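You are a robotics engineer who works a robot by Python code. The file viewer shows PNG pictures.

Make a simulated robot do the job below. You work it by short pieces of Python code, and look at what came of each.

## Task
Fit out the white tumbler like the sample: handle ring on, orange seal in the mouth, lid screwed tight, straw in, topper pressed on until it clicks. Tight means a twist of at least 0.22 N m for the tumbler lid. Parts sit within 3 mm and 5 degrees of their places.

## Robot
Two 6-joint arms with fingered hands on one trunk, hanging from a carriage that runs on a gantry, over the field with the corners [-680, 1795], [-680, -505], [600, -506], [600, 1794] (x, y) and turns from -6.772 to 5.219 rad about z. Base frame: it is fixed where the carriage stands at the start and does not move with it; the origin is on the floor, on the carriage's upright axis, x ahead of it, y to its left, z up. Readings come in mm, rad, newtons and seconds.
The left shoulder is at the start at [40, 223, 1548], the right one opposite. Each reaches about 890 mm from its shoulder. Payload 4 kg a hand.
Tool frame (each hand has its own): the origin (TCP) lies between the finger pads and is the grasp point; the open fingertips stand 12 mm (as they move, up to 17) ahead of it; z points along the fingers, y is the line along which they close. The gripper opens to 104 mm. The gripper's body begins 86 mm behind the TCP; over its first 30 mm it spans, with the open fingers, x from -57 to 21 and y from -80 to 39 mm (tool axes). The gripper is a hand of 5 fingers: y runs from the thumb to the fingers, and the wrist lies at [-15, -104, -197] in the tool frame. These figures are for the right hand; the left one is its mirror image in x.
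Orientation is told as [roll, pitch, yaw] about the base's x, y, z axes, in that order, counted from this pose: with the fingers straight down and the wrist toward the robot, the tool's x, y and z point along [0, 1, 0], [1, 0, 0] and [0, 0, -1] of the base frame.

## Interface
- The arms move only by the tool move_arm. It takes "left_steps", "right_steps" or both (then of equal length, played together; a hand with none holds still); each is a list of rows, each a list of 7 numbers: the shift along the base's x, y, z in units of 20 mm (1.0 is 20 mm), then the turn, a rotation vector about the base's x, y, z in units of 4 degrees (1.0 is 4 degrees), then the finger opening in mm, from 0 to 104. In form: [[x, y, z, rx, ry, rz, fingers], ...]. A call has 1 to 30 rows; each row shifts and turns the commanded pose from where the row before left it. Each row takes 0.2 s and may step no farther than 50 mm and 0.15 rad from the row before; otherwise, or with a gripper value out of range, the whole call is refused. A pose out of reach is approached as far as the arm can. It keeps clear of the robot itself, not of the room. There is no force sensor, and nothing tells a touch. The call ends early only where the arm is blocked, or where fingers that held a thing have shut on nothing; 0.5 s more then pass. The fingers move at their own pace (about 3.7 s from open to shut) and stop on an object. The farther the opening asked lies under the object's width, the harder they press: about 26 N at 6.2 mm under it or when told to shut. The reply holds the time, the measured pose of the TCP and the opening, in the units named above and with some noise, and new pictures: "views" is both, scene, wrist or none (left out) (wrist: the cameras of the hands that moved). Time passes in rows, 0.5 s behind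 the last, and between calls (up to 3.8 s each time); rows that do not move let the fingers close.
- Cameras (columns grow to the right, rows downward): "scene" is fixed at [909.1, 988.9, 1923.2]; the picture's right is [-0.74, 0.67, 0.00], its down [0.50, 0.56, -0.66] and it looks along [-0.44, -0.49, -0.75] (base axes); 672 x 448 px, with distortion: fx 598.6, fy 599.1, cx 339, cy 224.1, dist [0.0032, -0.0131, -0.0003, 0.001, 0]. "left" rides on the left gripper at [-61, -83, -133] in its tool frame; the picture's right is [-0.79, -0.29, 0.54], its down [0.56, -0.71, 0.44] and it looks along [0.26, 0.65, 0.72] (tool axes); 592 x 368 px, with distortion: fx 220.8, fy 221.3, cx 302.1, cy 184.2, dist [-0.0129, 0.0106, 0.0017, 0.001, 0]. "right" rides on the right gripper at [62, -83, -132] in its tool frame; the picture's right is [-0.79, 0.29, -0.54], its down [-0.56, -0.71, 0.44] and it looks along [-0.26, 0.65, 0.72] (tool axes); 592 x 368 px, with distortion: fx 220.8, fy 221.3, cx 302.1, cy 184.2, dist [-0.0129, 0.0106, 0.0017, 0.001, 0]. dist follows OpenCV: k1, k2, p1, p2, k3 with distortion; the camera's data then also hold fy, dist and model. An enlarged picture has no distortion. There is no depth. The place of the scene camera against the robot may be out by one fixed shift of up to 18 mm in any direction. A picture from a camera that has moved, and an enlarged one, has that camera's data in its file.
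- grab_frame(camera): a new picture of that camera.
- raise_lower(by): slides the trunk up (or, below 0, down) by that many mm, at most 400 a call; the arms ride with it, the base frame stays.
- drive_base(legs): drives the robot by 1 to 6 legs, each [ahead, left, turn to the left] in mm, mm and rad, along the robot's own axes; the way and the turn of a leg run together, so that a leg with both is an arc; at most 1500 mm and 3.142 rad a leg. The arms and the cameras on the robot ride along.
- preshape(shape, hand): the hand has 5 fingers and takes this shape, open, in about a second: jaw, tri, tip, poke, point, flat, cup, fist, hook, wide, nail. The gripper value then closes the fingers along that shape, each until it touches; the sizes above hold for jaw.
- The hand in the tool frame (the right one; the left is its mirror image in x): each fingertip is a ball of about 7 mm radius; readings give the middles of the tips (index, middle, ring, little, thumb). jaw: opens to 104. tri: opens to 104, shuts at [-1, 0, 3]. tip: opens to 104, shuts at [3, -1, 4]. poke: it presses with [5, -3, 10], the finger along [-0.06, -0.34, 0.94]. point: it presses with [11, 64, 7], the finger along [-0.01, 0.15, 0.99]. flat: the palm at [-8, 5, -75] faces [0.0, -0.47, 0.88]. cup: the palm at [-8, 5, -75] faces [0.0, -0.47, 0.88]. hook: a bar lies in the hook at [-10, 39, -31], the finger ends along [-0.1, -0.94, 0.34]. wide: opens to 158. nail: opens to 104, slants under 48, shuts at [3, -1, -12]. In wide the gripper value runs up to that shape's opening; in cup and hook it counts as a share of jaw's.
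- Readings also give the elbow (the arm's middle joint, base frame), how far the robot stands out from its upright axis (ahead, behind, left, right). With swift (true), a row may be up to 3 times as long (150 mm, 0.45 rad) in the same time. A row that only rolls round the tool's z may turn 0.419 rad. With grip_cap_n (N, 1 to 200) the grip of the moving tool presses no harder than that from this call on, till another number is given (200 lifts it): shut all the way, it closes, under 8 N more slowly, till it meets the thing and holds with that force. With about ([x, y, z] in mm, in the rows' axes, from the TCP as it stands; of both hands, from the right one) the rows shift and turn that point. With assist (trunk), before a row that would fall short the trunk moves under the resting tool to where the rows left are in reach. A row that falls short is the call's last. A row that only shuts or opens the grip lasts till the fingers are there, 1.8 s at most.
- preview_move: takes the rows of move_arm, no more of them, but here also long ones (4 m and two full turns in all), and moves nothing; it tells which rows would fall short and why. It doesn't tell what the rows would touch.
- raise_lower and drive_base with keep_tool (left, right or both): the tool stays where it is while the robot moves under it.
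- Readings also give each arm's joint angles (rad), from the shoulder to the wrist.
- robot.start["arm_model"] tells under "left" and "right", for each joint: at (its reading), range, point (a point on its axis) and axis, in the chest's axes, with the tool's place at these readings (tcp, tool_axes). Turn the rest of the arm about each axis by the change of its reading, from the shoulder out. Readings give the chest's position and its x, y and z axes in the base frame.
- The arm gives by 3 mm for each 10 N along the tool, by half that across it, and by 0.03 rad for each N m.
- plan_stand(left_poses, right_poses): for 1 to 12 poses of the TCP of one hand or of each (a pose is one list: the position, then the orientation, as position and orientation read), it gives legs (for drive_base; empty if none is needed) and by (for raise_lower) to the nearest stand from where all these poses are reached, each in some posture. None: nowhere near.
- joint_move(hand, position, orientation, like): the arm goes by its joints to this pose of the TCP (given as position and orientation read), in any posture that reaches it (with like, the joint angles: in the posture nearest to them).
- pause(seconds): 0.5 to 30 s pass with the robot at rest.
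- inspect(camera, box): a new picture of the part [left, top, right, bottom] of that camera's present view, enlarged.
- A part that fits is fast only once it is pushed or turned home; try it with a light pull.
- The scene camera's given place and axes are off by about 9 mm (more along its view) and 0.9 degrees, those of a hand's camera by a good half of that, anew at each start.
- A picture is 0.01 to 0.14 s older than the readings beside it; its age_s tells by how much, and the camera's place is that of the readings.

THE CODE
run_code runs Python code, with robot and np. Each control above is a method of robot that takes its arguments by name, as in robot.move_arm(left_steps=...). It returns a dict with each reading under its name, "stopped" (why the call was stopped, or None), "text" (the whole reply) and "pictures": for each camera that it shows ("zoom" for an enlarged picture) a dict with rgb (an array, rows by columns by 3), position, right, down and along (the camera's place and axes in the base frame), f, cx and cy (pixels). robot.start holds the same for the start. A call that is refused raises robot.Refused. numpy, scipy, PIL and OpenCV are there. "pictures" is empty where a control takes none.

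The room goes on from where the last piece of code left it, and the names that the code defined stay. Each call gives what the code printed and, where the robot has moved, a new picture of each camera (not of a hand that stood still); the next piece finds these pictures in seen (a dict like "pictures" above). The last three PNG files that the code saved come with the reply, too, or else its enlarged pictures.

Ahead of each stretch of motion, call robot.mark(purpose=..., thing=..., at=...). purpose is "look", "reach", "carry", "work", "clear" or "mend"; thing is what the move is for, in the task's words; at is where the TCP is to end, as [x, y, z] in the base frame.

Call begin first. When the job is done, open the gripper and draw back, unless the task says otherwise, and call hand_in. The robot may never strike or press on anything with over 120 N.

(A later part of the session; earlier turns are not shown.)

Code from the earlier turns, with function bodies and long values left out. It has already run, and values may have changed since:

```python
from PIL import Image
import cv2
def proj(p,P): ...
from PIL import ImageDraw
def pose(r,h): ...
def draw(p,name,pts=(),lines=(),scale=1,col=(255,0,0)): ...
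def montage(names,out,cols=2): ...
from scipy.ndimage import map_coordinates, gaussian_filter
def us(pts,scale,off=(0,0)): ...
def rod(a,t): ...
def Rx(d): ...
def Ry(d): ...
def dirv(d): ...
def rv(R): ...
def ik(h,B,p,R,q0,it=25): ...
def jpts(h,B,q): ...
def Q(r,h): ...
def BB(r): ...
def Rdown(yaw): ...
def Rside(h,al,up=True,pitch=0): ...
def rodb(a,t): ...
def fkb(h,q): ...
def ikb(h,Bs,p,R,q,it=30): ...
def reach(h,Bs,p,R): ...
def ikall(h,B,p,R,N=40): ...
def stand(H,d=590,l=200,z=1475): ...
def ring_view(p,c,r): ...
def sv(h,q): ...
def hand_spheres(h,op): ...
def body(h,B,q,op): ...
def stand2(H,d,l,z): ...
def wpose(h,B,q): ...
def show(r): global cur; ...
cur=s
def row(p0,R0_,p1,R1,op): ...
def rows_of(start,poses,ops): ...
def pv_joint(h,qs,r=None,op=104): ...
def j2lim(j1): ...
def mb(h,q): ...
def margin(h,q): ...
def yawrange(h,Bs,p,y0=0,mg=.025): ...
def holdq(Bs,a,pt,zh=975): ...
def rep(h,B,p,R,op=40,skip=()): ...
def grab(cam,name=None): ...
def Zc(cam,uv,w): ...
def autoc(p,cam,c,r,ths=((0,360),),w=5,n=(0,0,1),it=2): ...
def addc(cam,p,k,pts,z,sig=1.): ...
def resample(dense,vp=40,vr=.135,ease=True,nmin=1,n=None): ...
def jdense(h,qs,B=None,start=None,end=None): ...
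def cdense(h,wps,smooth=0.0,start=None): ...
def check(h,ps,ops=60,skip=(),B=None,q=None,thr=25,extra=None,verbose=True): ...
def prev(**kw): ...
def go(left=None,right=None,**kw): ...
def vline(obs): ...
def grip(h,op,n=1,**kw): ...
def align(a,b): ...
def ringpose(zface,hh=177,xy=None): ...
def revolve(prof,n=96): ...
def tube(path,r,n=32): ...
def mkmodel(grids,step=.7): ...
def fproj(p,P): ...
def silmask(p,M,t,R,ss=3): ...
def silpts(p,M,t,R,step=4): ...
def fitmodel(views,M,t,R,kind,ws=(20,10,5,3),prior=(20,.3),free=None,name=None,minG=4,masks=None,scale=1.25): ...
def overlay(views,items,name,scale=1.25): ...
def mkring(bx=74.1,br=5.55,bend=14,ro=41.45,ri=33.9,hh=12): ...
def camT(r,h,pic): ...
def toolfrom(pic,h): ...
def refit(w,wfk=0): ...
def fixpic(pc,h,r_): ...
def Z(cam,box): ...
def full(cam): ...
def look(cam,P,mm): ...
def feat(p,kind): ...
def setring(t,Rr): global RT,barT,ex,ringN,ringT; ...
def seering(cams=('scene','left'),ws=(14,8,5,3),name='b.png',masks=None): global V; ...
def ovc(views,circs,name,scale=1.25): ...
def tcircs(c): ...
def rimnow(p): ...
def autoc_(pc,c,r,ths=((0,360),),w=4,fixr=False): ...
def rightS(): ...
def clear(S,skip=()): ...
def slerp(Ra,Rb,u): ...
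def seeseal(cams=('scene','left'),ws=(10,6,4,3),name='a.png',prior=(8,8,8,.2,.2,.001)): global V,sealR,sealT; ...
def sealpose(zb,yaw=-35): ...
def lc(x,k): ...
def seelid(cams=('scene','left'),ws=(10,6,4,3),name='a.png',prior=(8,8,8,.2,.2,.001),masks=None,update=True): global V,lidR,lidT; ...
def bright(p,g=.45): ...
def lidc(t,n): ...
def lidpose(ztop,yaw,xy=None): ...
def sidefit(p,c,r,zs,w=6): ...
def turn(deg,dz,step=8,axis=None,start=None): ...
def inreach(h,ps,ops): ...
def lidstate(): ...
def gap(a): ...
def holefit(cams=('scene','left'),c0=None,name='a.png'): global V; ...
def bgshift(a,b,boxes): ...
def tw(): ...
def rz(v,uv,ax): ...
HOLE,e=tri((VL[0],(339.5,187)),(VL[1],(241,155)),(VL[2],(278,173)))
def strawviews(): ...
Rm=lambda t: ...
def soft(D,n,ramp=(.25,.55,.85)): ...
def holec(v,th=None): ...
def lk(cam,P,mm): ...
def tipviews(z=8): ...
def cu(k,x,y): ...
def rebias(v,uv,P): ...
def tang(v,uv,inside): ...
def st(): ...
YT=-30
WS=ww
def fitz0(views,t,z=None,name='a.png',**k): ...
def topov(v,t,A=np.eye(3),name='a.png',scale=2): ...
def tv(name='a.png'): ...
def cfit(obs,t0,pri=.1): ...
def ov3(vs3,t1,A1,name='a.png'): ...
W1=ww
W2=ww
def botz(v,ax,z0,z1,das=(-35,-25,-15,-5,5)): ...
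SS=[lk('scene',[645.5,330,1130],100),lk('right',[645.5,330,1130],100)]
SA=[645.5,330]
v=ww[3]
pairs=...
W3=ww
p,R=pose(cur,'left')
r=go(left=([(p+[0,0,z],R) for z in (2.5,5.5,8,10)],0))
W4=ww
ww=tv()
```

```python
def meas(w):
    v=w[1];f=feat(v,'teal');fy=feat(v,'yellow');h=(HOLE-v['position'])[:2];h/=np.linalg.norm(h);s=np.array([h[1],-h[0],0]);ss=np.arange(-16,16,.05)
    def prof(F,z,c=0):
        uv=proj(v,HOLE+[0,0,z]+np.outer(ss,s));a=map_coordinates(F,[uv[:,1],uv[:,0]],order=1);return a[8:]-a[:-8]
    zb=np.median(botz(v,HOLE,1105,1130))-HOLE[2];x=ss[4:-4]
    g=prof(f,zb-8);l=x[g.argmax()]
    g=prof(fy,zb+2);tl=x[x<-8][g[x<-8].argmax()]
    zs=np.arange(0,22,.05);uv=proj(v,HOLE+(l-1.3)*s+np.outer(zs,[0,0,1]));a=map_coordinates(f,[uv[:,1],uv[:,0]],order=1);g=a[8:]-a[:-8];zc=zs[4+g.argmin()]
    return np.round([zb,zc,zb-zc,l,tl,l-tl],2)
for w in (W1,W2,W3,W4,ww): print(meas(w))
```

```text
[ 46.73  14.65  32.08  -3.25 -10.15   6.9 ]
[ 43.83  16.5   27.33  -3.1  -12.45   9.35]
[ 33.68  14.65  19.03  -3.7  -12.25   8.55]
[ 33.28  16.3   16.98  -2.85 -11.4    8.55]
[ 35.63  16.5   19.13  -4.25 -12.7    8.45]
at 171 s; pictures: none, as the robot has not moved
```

```python
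def cl(v,zs,kind='teal',r0=3.75,ax=None,both=True):
    ax=HOLE if ax is None else ax
    h=(ax-v['position'])[:2];h/=np.linalg.norm(h);s=np.array([h[1],-h[0],0]);ss=np.arange(-16,16,.04);x=ss[5:-5];im=gaussian_filter(v['rgb'].astype(float),(.6,.6,0));F=feat(v,kind);o=[]
    for z in zs:
        a=0
        for dz in (-.4,0,.4):
            uv=proj(v,ax+[0,0,z+dz]+np.outer(ss,s));a=a+map_coordinates(F,[uv[:,1],uv[:,0]],order=1)
        g=a[10:]-a[:-10];mL=np.abs(x+r0)<2;mR=np.abs(x-r0)<2
        o.append((z,x[mL][g[mL].argmax()],x[mR][g[mR].argmin()]))
    return np.array(o),s
for nm,w,k,up in (('free',WS,1,0),('W3',W3,3,0),('W4',W4,3,0),('now',ww,3,2)):
    o,s=cl(w[k],[1.5,3,16+up,19+up,22+up,25+up,28+up]);print(nm,s.round(2),'L',o[:,1].round(2),'R',o[:,2].round(2))
    if nm!='free': o,s=cl(w[1],np.array([36,38,40,42,44])+up,'yellow',12);print('   top L',o[:,1].round(2))
for nm,w,up in (('free',WS,0),('W3',W3,0),('now',ww,2)):
    o,s=cl(w[0],[-2,-1,0,17+up,18+up,19+up,20+up]);print(nm,s.round(2),'L',o[:,1].round(2),'R',o[:,2].round(2))
def rect(v,name,z0=-25,z1=70,w=22,k=9,ax=None):
    ax=HOLE if ax is None else ax
    h=(ax-v['position'])[:2];h/=np.linalg.norm(h);s=np.array([h[1],-h[0],0]);S,Zz=np.meshgrid(np.arange(-w,w,1/k),np.arange(z1,z0,-1/k))
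    uv=proj(v,(ax+S[...,None]*s+Zz[...,None]*np.array([0,0,1.])).reshape(-1,3)).reshape(S.shape+(2,)).astype(np.float32)
    im=Image.fromarray(cv2.remap(bright(v,.7)['rgb'],uv[...,0],uv[...,1],cv2.INTER_CUBIC));d=ImageDraw.Draw(im)
    for x in (-12,-3.75,3.75,12):
        for y in range(0,im.height,12): d.line([(x+w)*k,y,(x+w)*k,y+4],fill=(255,0,0))
    im.save(name);return name
p,R=pose(cur,'left');vr=lk('right',HOLE+[0,0,25],125);vL=look('left',HOLE+[0,0,15],90)
montage([rect(ww[0],'_r0.png'),rect(vr,'_r1.png'),rect(vL,'_r2.png')],'a.png',3);_=Z('scene',[245,175,357,250])
```

```text
free [0.99 0.12 0.  ] L [-3.12 -3.12 -3.6  -3.56 -3.56 -3.2  -3.28] R [4.48 4.48 4.56 5.68 4.56 4.56 4.64]
W3 [0.99 0.12 0.  ] L [-3.68 -3.68 -3.68 -4.04 -4.08 -3.68 -3.64] R [3.96 3.92 5.64 5.64 5.64 3.84 3.88]
   top L [-12.24 -12.16 -12.16 -12.16 -12.32]
W4 [0.99 0.12 0.  ] L [-2.96 -2.96 -2.92 -3.28 -3.24 -2.84 -2.84] R [4.68 4.64 5.6  5.6  5.6  4.68 4.76]
   top L [-11.36 -11.24 -11.24 -11.28 -11.96]
now [0.99 0.12 0.  ] L [-4.44 -4.44 -4.68 -4.64 -4.56 -4.24 -4.2 ] R [3.28 3.16 5.64 5.64 3.44 3.36 3.44]
   top L [-12.68 -12.6  -12.56 -12.56 -12.56]
free [-0.81  0.59  0.  ] L [-4.52 -4.8  -4.76 -4.36 -4.32 -4.44 -4.4 ] R [3.96 4.   4.08 3.36 3.4  3.44 3.32]
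W3 [-0.81  0.59  0.  ] L [-4.8  -5.   -5.   -4.6  -4.48 -4.48 -4.6 ] R [4.   4.08 4.68 3.16 3.16 3.2  3.24]
now [-0.81  0.59  0.  ] L [-3.8  -3.76 -3.72 -3.52 -3.96 -3.92 -3.84] R [4.64 4.96 5.04 3.88 3.92 3.76 3.8 ]
at 171 s; pictures: a.png
```

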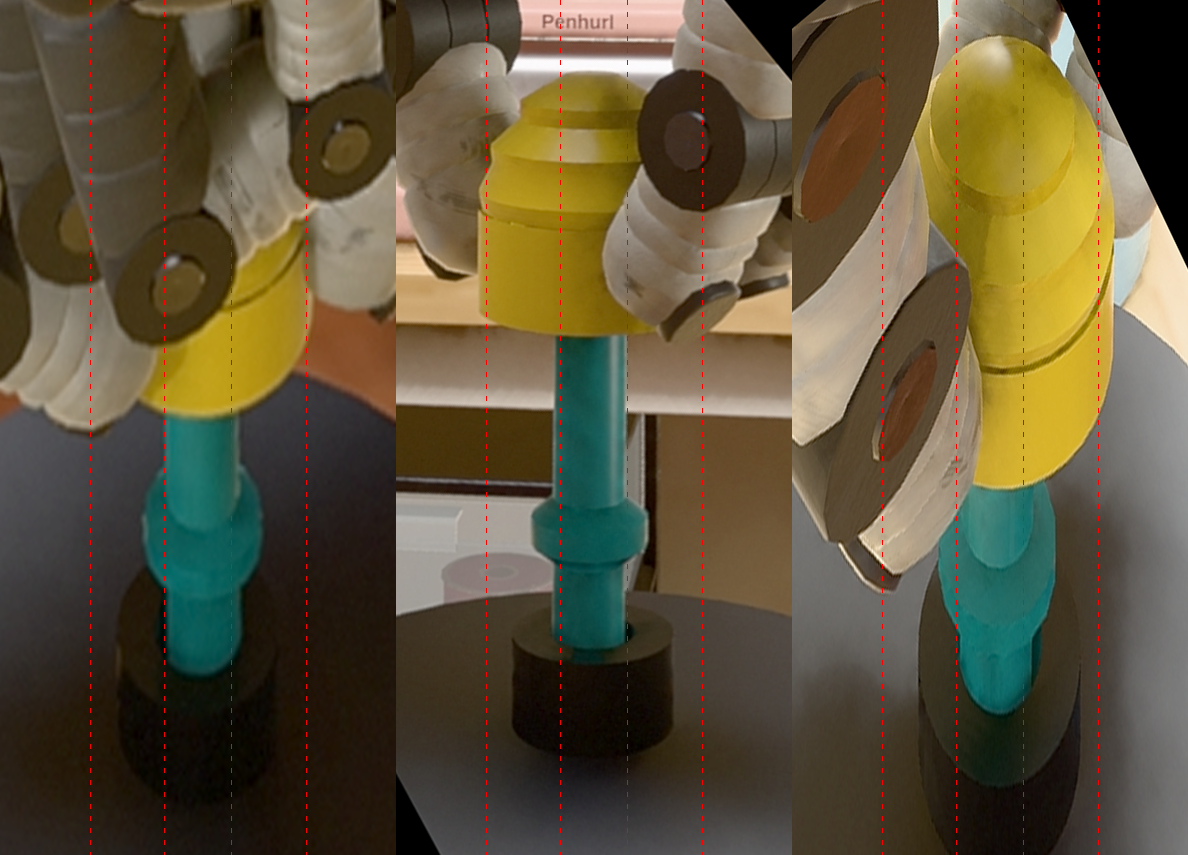

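```python
p,R=pose(cur,'left');robot.mark(purpose='work',thing='topper',at=[447,334,1123]);R2=rod(np.array([0,1.,0]),np.radians(-.42))@R
r=go(left=([(p+[.3,.1,-z],R2) for z in (.6,2,3.4)],0));W5=ww;ww=tv('b.png')
for w in (W3,W5,ww): print(meas(w))
o,s=cl(ww[3],[1.5,3,25,28]);print('L',o[:,1].round(2),'R',o[:,2].round(2))
vr=lk('right',HOLE+[0,0,25],125);vL=look('left',HOLE+[0,0,15],90)
montage([rect(ww[0],'_r0.png'),rect(vr,'_r1.png'),rect(vL,'_r2.png')],'a.png',3);import os;os.remove('b.png')
```

```text
stopped: None t 172.4 base [-136.6  -26.1   16.9 1390.4]
left [446.9, 334.8, 1125.0] [-0.028, -0.015, -0.522] open 14.7 [ 0.85 -0.03  1.34  0.46 -1.7  -0.61]
right [491.4, 258.4, 1079.7] [1.358, 0.001, 0.506] open 97.8 [ 0.85 -0.19  0.74  1.23 -1.    0.01]
 err left [0.1 1.  2.8] [-0.46 -0.04 -0.  ]
[ 33.68  14.65  19.03  -3.7  -12.25   8.55]
[ 35.63  16.5   19.13  -4.25 -12.7    8.45]
[ 33.73  14.6   19.13  -3.25 -11.7    8.45]
L [-3.56 -3.44 -3.24 -3.2 ] R [4.12 4.04 4.28 4.36]
at 172 s; pictures: scene, a.png
```

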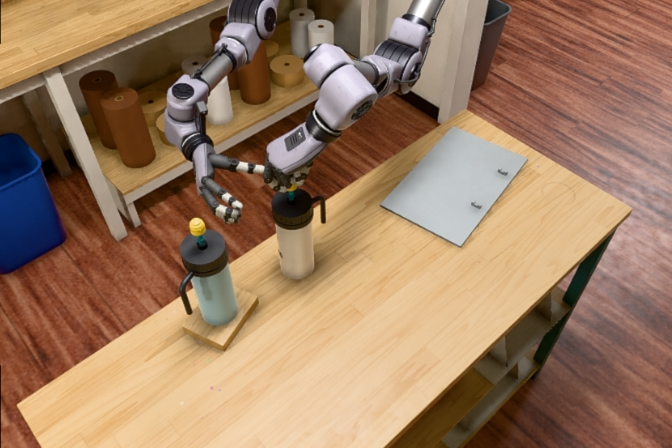

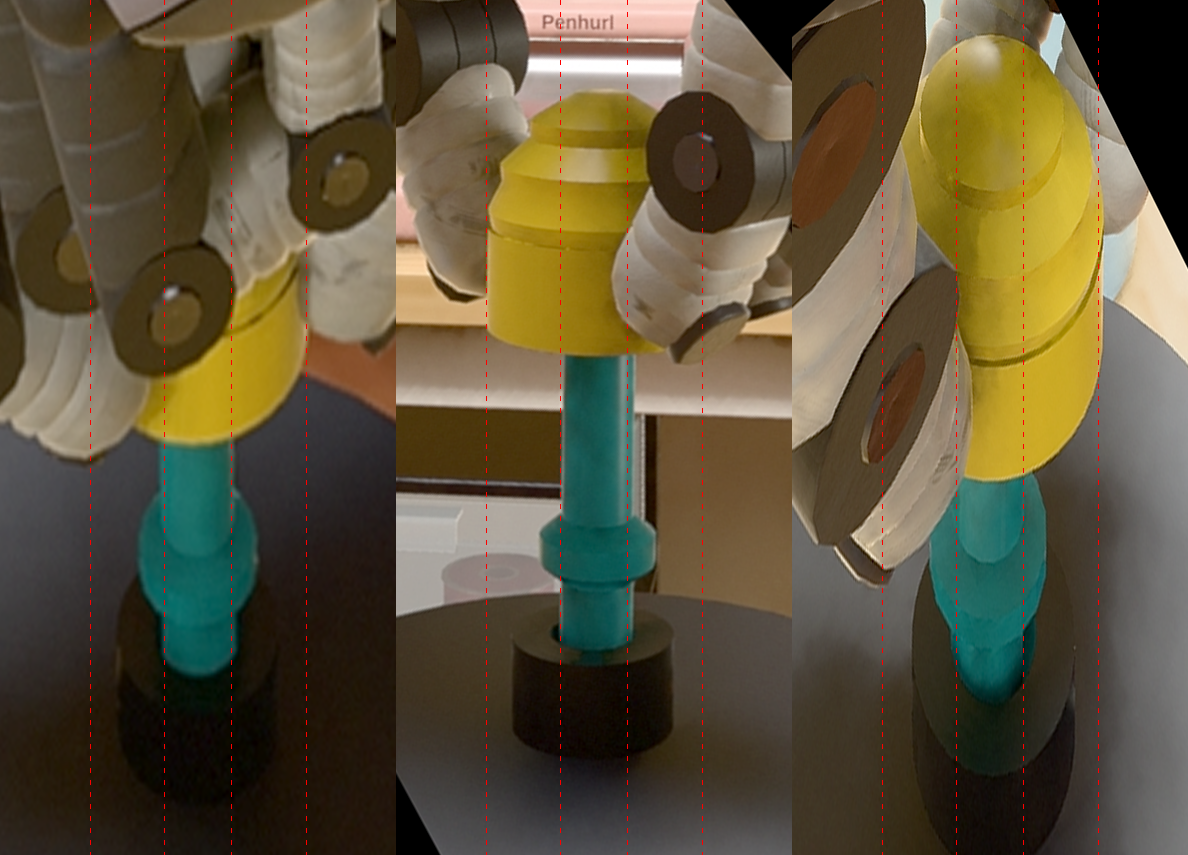

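```python
robot.mark(purpose='clear',thing='topper',at=[385,385,1215])
r=grip('left',44,grip_cap_n=200)
p,R=pose(cur,'left');pr,Rr=pose(cur,'right')
Re=rod(dirv(YT+90),np.radians(-12))@R
psl=soft(cdense('left',[(p+[0,0,55],R),([385,385,1215],Re)],smooth=25),7,(.3,.7));psr=soft(cdense('right',[(pr+[0,-65,0],Rr)]),7,(.3,.7))
check('left',psl,44,skip=('straw','topper'),thr=30);check('right',psr,98,skip=('straw','topper','other'),thr=30)
prev(left=(psl,44),right=(psr,100));ww=tv()
```

```text
stopped: None t 173.9 base [-136.7  -26.2   16.9 1390.4]
left [447.1, 335.1, 1123.0] [-0.027, -0.011, -0.521] open 44.6 [ 0.85 -0.03  1.34  0.46 -1.7  -0.62]
right [491.3, 258.4, 1079.6] [1.358, 0.001, 0.506] open 97.8 [ 0.85 -0.19  0.74  1.23 -1.    0.01]
[[-7.9, 28.5, 5.1], [9.5, 28.7, 3.6], [25.9, -7.3, -55.4], [42.0, -8.7, -63.8], [-0.4, -30.1, 3.4]]
0 [ 447.  335. 1131.] [ 0.87 -0.02  1.34  0.46 -1.72 -0.61] e0.000 dq0.01 sv0.40 m0.29 {'strawup': 14}
1 [ 447.  335. 1151.] [ 0.89 -0.02  1.35  0.46 -1.75 -0.59] e0.000 dq0.04 sv0.40 m0.25 {'strawup': 24}
2 [ 442.  340. 1177.] [ 0.92 -0.    1.4   0.5  -1.8  -0.56] e0.000 dq0.05 sv0.41 m0.21 {}
3 [ 424.  354. 1192.] [ 0.88  0.07  1.52  0.61 -1.82 -0.51] e0.000 dq0.12 sv0.44 m0.19 {}
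4 [ 404.  369. 1203.] [ 0.83  0.16  1.63  0.75 -1.81 -0.46] e0.000 dq0.14 sv0.44 m0.20 {}
5 [ 391.  380. 1212.] [ 0.79  0.24  1.7   0.85 -1.78 -0.43] e0.000 dq0.10 sv0.43 m0.23 {}
6 [ 385.  385. 1215.] [ 0.78  0.27  1.72  0.9  -1.76 -0.41] e0.000 dq0.05 sv0.42 m0.25 {}
0 [ 491.  254. 1080.] [ 0.83 -0.19  0.77  1.22 -1.01  0.03] e0.000 dq0.03 sv-0.14 m0.19 {}
1 [ 491.  245. 1080.] [ 0.81 -0.18  0.82  1.21 -1.03  0.05] e0.000 dq0.05 sv-0.16 m0.20 {}
2 [ 491.  232. 1080.] [ 0.78 -0.16  0.88  1.21 -1.05  0.08] e0.000 dq0.06 sv-0.18 m0.21 {}
3 [ 491.  219. 1080.] [ 0.75 -0.14  0.93  1.21 -1.08  0.1 ] e0.000 dq0.05 sv-0.20 m0.22 {}
4 [ 491.  206. 1080.] [ 0.72 -0.12  0.98  1.21 -1.1   0.12] e0.000 dq0.05 sv-0.21 m0.23 {}
5 [ 491.  197. 1080.] [ 0.71 -0.11  1.01  1.22 -1.11  0.13] e0.000 dq0.03 sv-0.22 m0.24 {}
6 [ 491.  193. 1080.] [ 0.7  -0.1   1.02  1.22 -1.12  0.13] e0.000 dq0.01 sv-0.22 m0.25 {}
['every row is in reach']
at 174 s; pictures: scene, left, a.png
```

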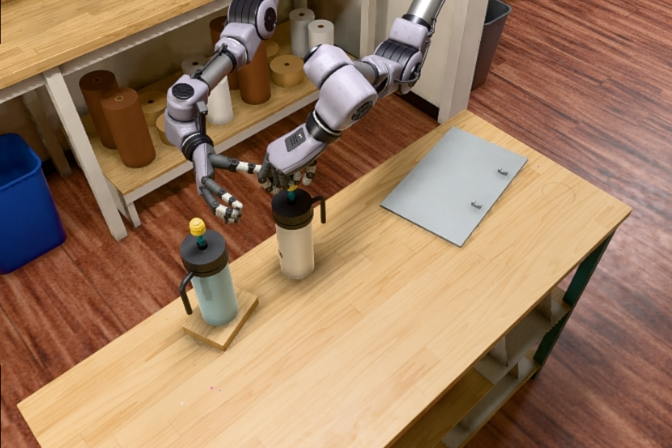

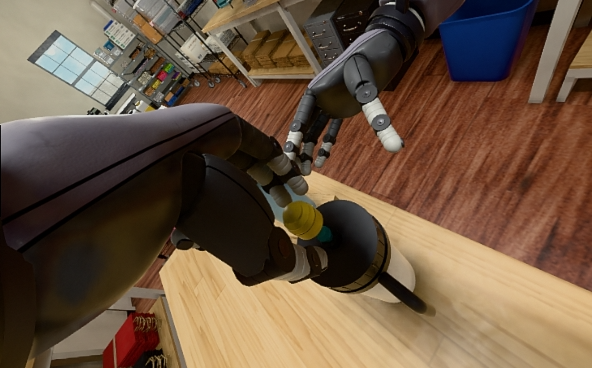

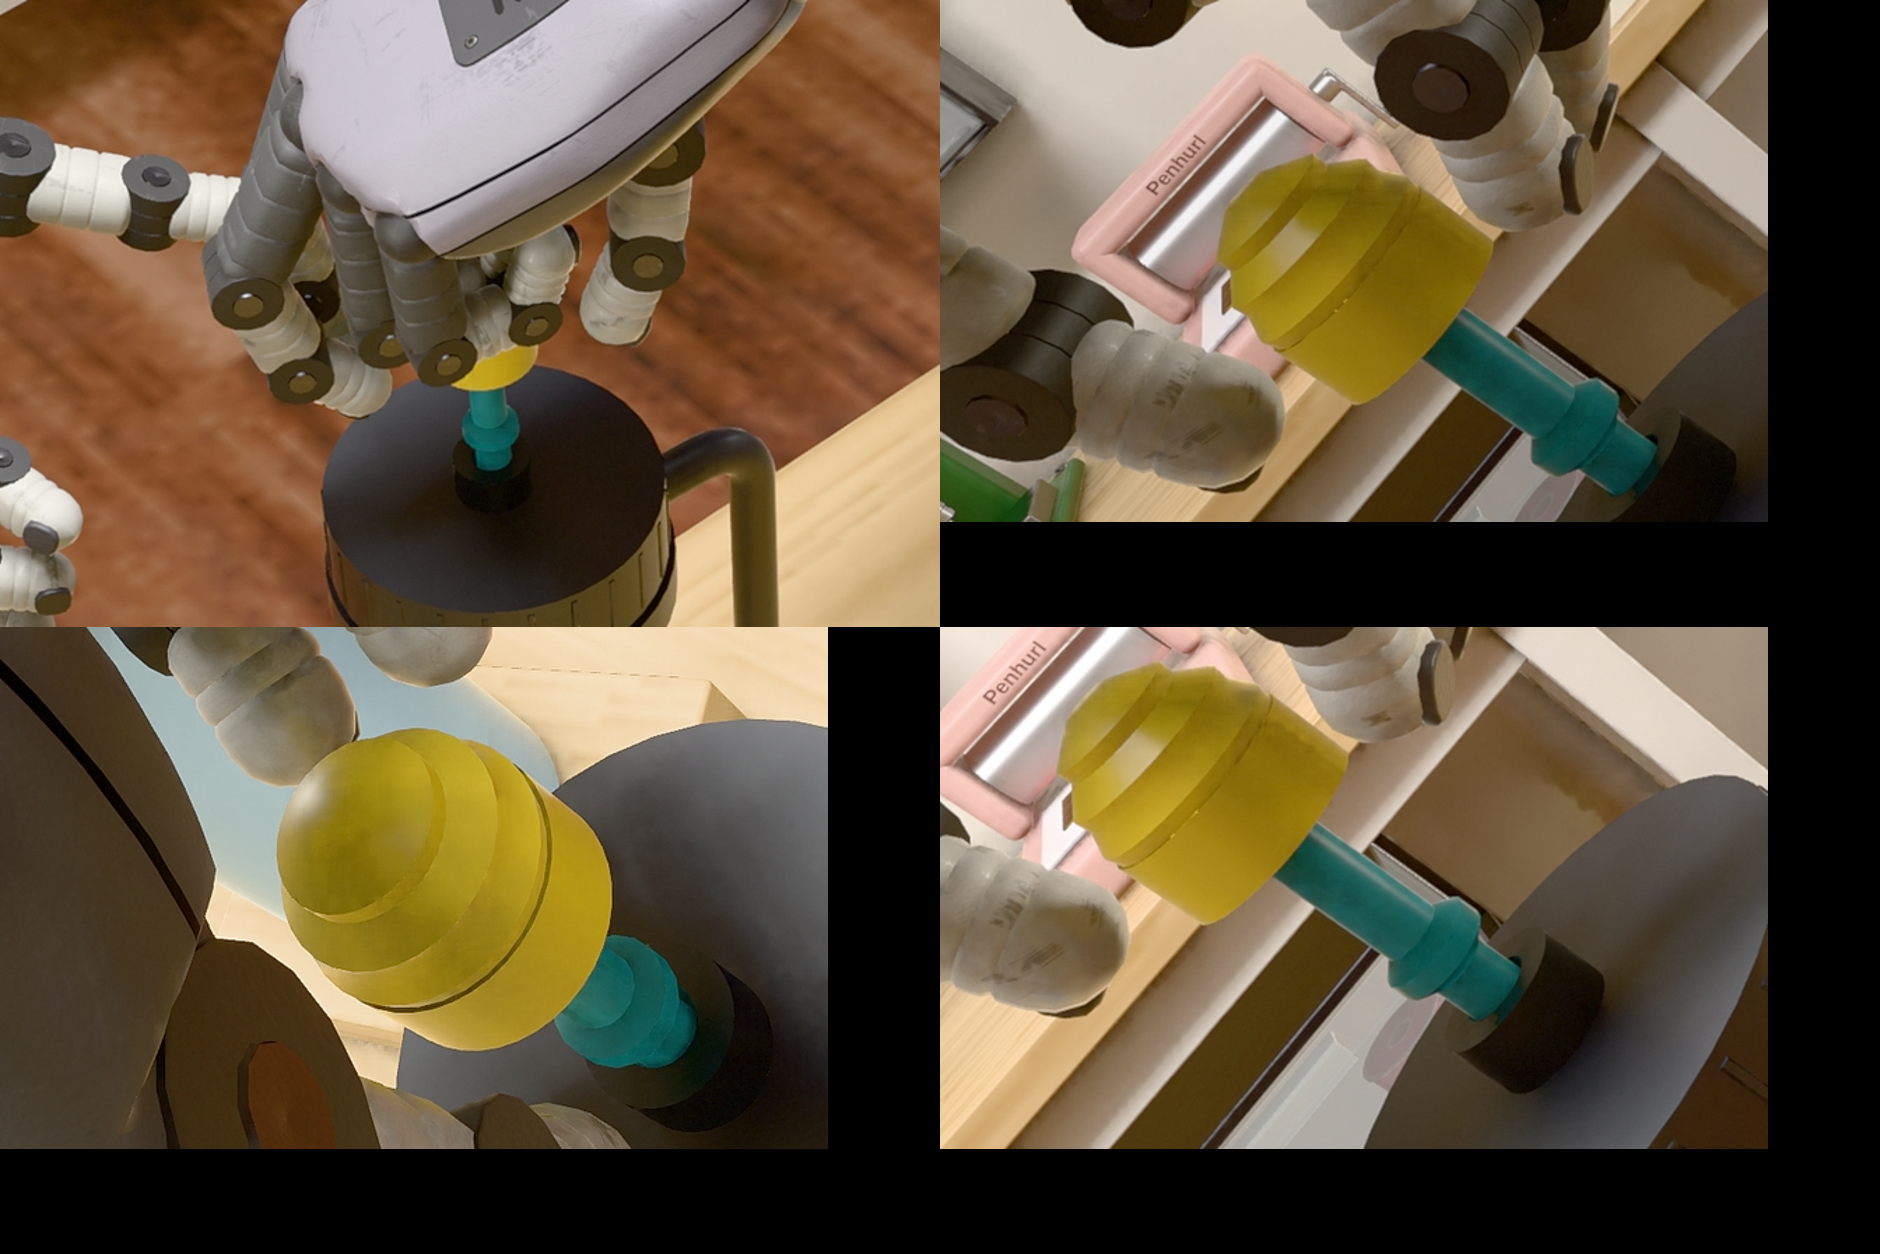

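```python
print(meas(ww));o,s=cl(ww[3],[1.5,3,25,28]);print('L',o[:,1].round(2),'R',o[:,2].round(2));o,s=cl(ww[1],[36,39,42],'yellow',12);print('top',o[:,1].round(2),o[:,2].round(2))
vr=lk('right',HOLE+[0,0,5],190);vS=lk('right',[645.5,330,1108],190)
fs=[rect(vr,'_r0.png',-60,65,48,6),rect(vS,'_r1.png',-60,65,48,6,np.array([645.5,330,1104.3]))];montage(fs,'b.png',2)
r=go(left=(psl,[44,44,60,80,80,80,80]),right=(psr,100))
f1=look('scene',[545,332,1010],480);f2=look('right',[447,334,1010],420);f3=look('left',[447,334,1060],220);f4=look('scene',[447,334,1070],200)
for k,v in enumerate((f1,f2,f3,f4)): draw(bright(v,.75),f'_o{k}.png',scale=1.25)
montage([f'_o{k}.png' for k in range(4)],'a.png')
```

```text
[ 33.93  14.75  19.18  -3.85 -12.4    8.55]
L [-4.16 -4.12 -3.88 -3.88] R [3.48 3.48 3.64 3.68]
top [-12.4  -12.4  -12.44] [12.12 12.24 12.2 ]
stopped: None t 175.7 base [-136.8  -26.2   16.9 1390.4]
left [384.8, 384.2, 1216.4] [-0.02, -0.215, -0.518] open 79.4 [ 0.78  0.26  1.73  0.88 -1.77 -0.41]
right [491.9, 192.2, 1077.9] [1.358, 0.003, 0.506] open 97.8 [ 0.71 -0.09  1.01  1.23 -1.11  0.12]
 err left [-0.2 -0.8  1.4] [0.52 0.06 0.26]
 err right [ 0.6 -1.2 -1.7] [-0.06  0.1   0.  ]
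at 176 s; pictures: scene, right, left, b.png, a.png
```

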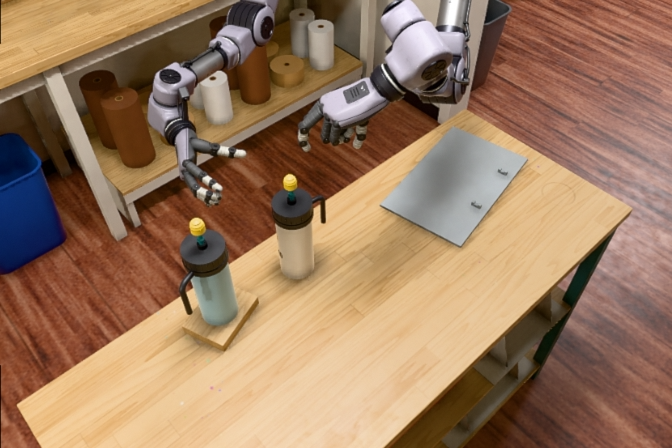

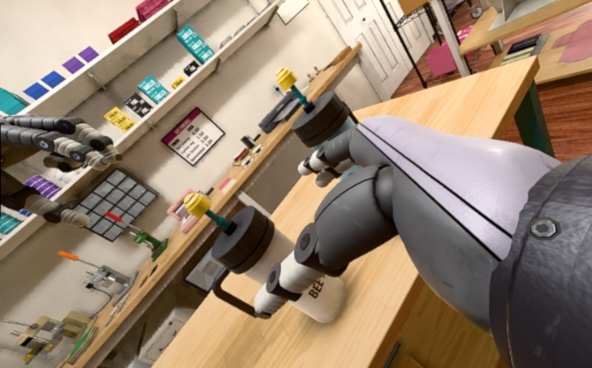

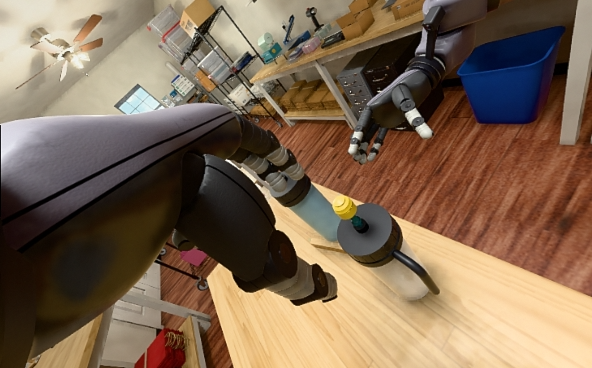

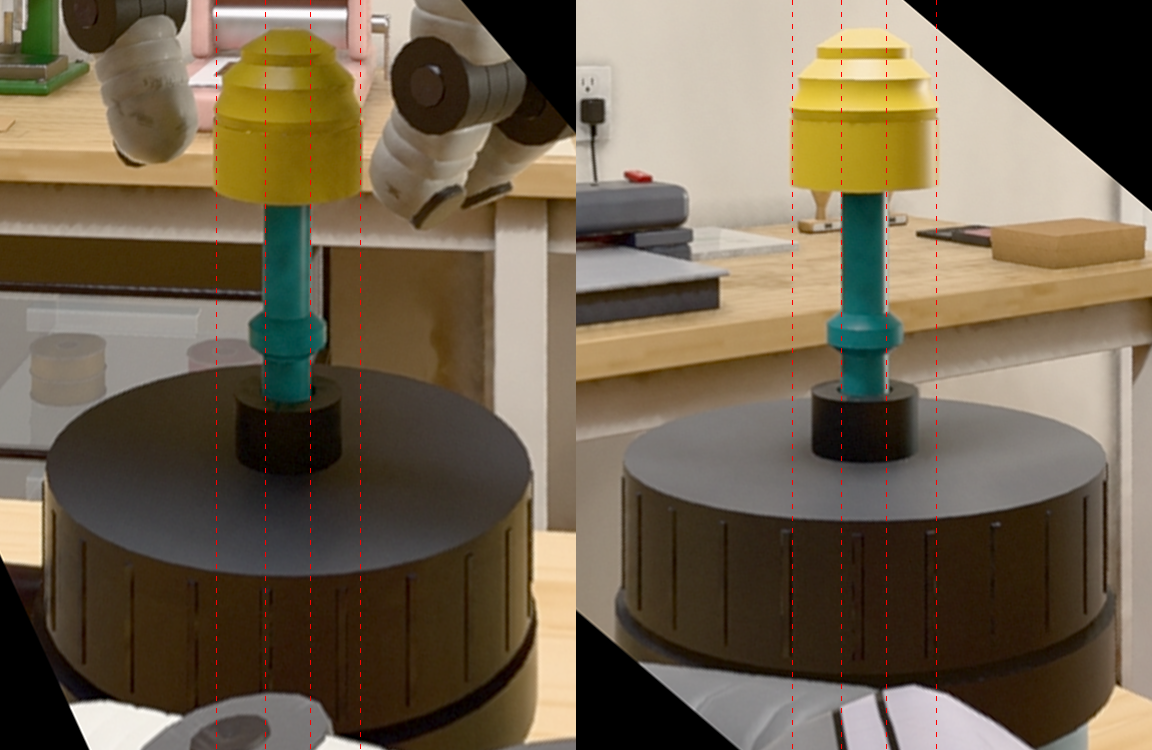

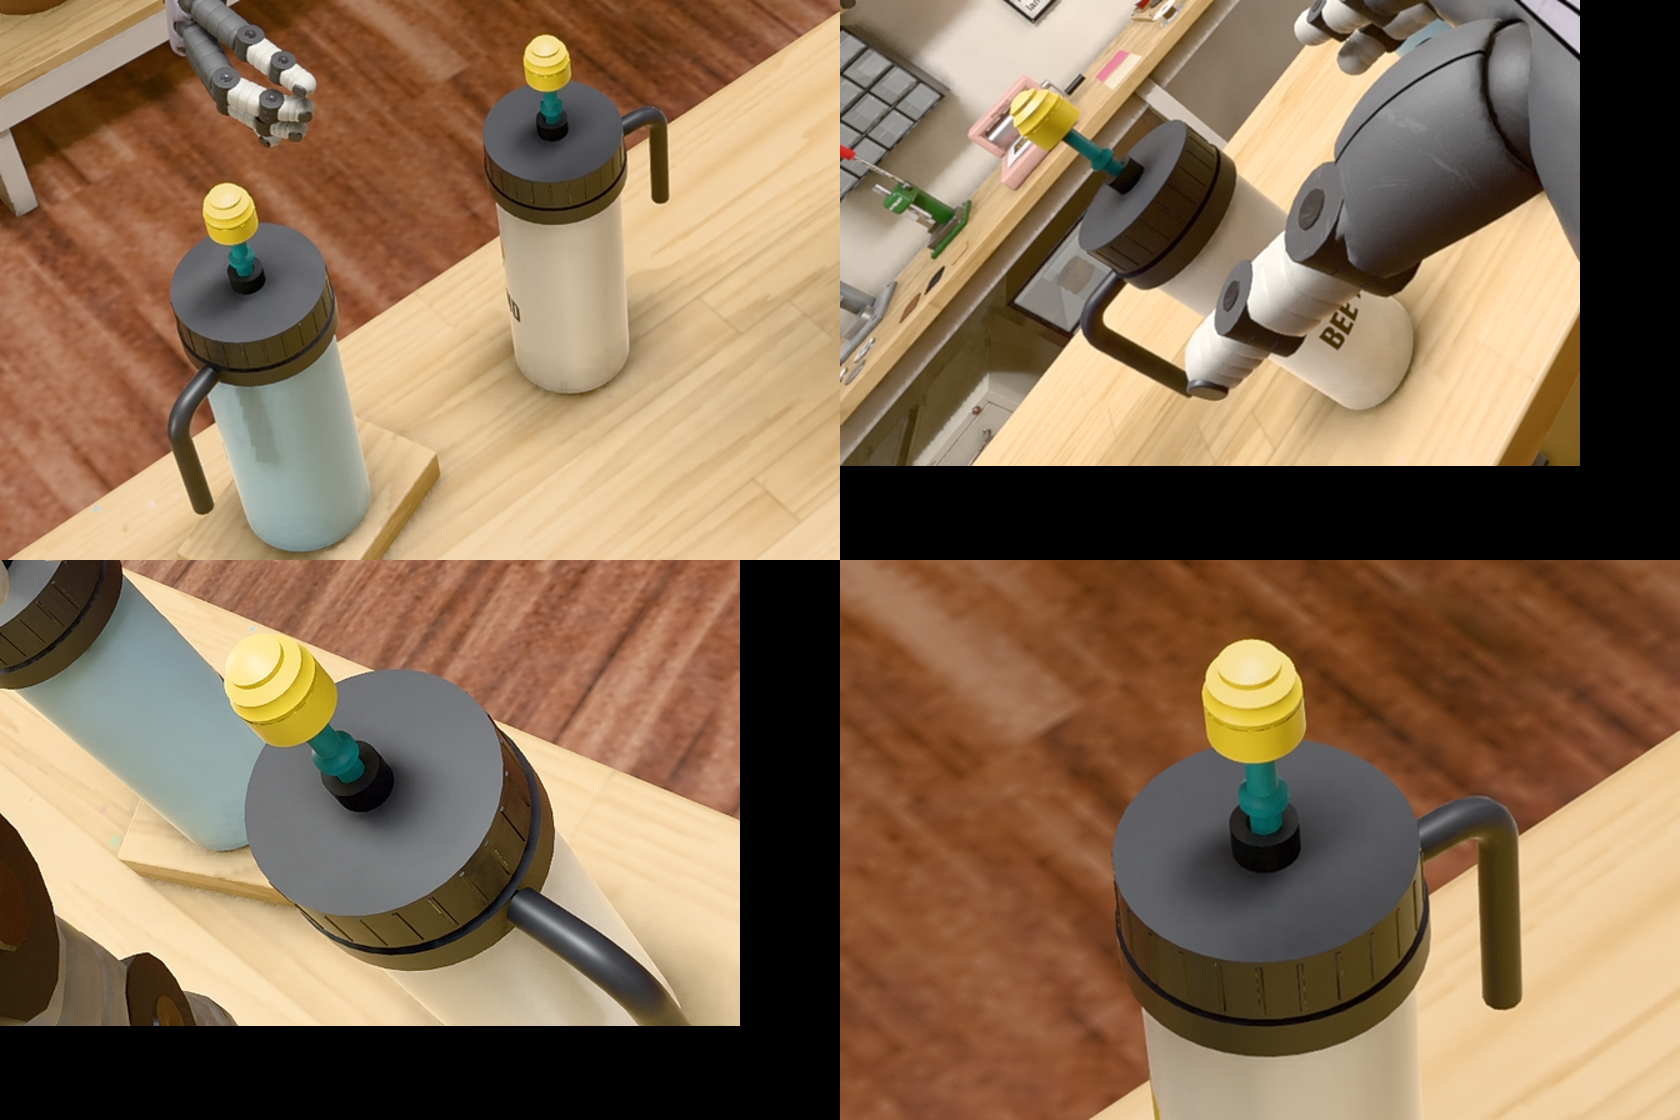

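```python
a=look('right',HOLE+[0,0,-5],200);b=look('right',[645.5,330,1100],200);c=look('scene',HOLE+[0,0,-10],200);d=look('scene',[645.5,330,1094],200);SX_=np.array([645.5,330,1104.3])
montage([rect(a,'_r0.png',-75,65,48,5),rect(b,'_r1.png',-75,65,48,5,SX_),rect(c,'_r2.png',-100,65,48,5),rect(d,'_r3.png',-100,65,48,5,SX_)],'a.png',4);_=Z('scene',[160,160,360,340])
```

```text
at 176 s; pictures: a.png
```

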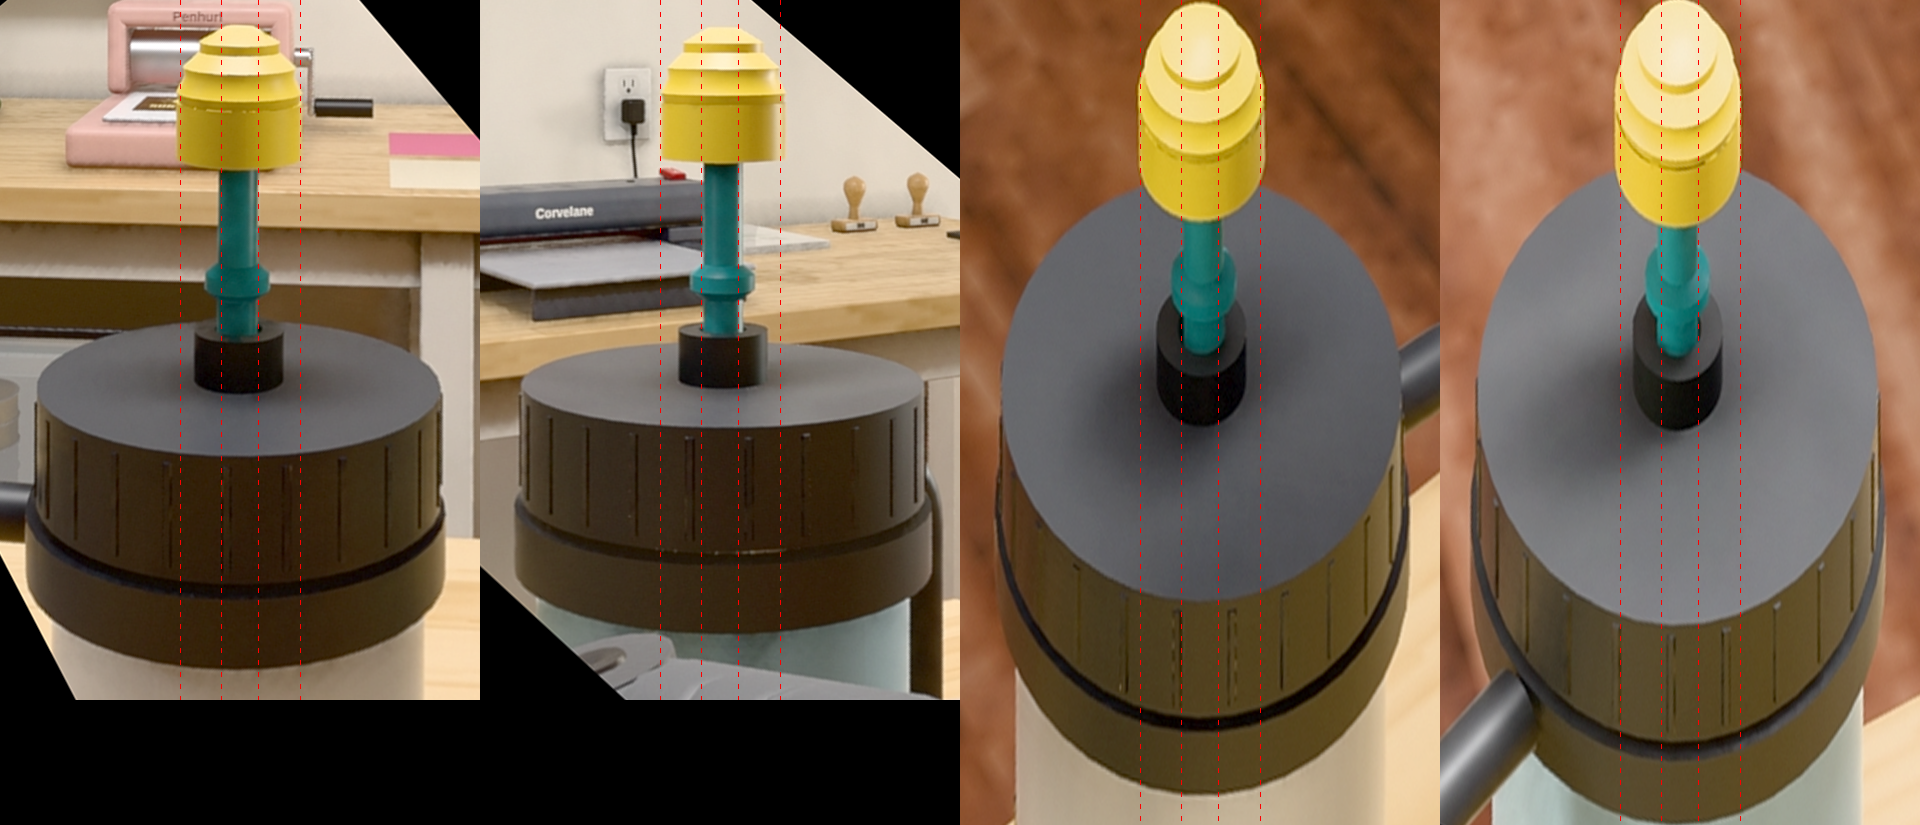

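Request:
hand_in()

```text
Handed in.
```

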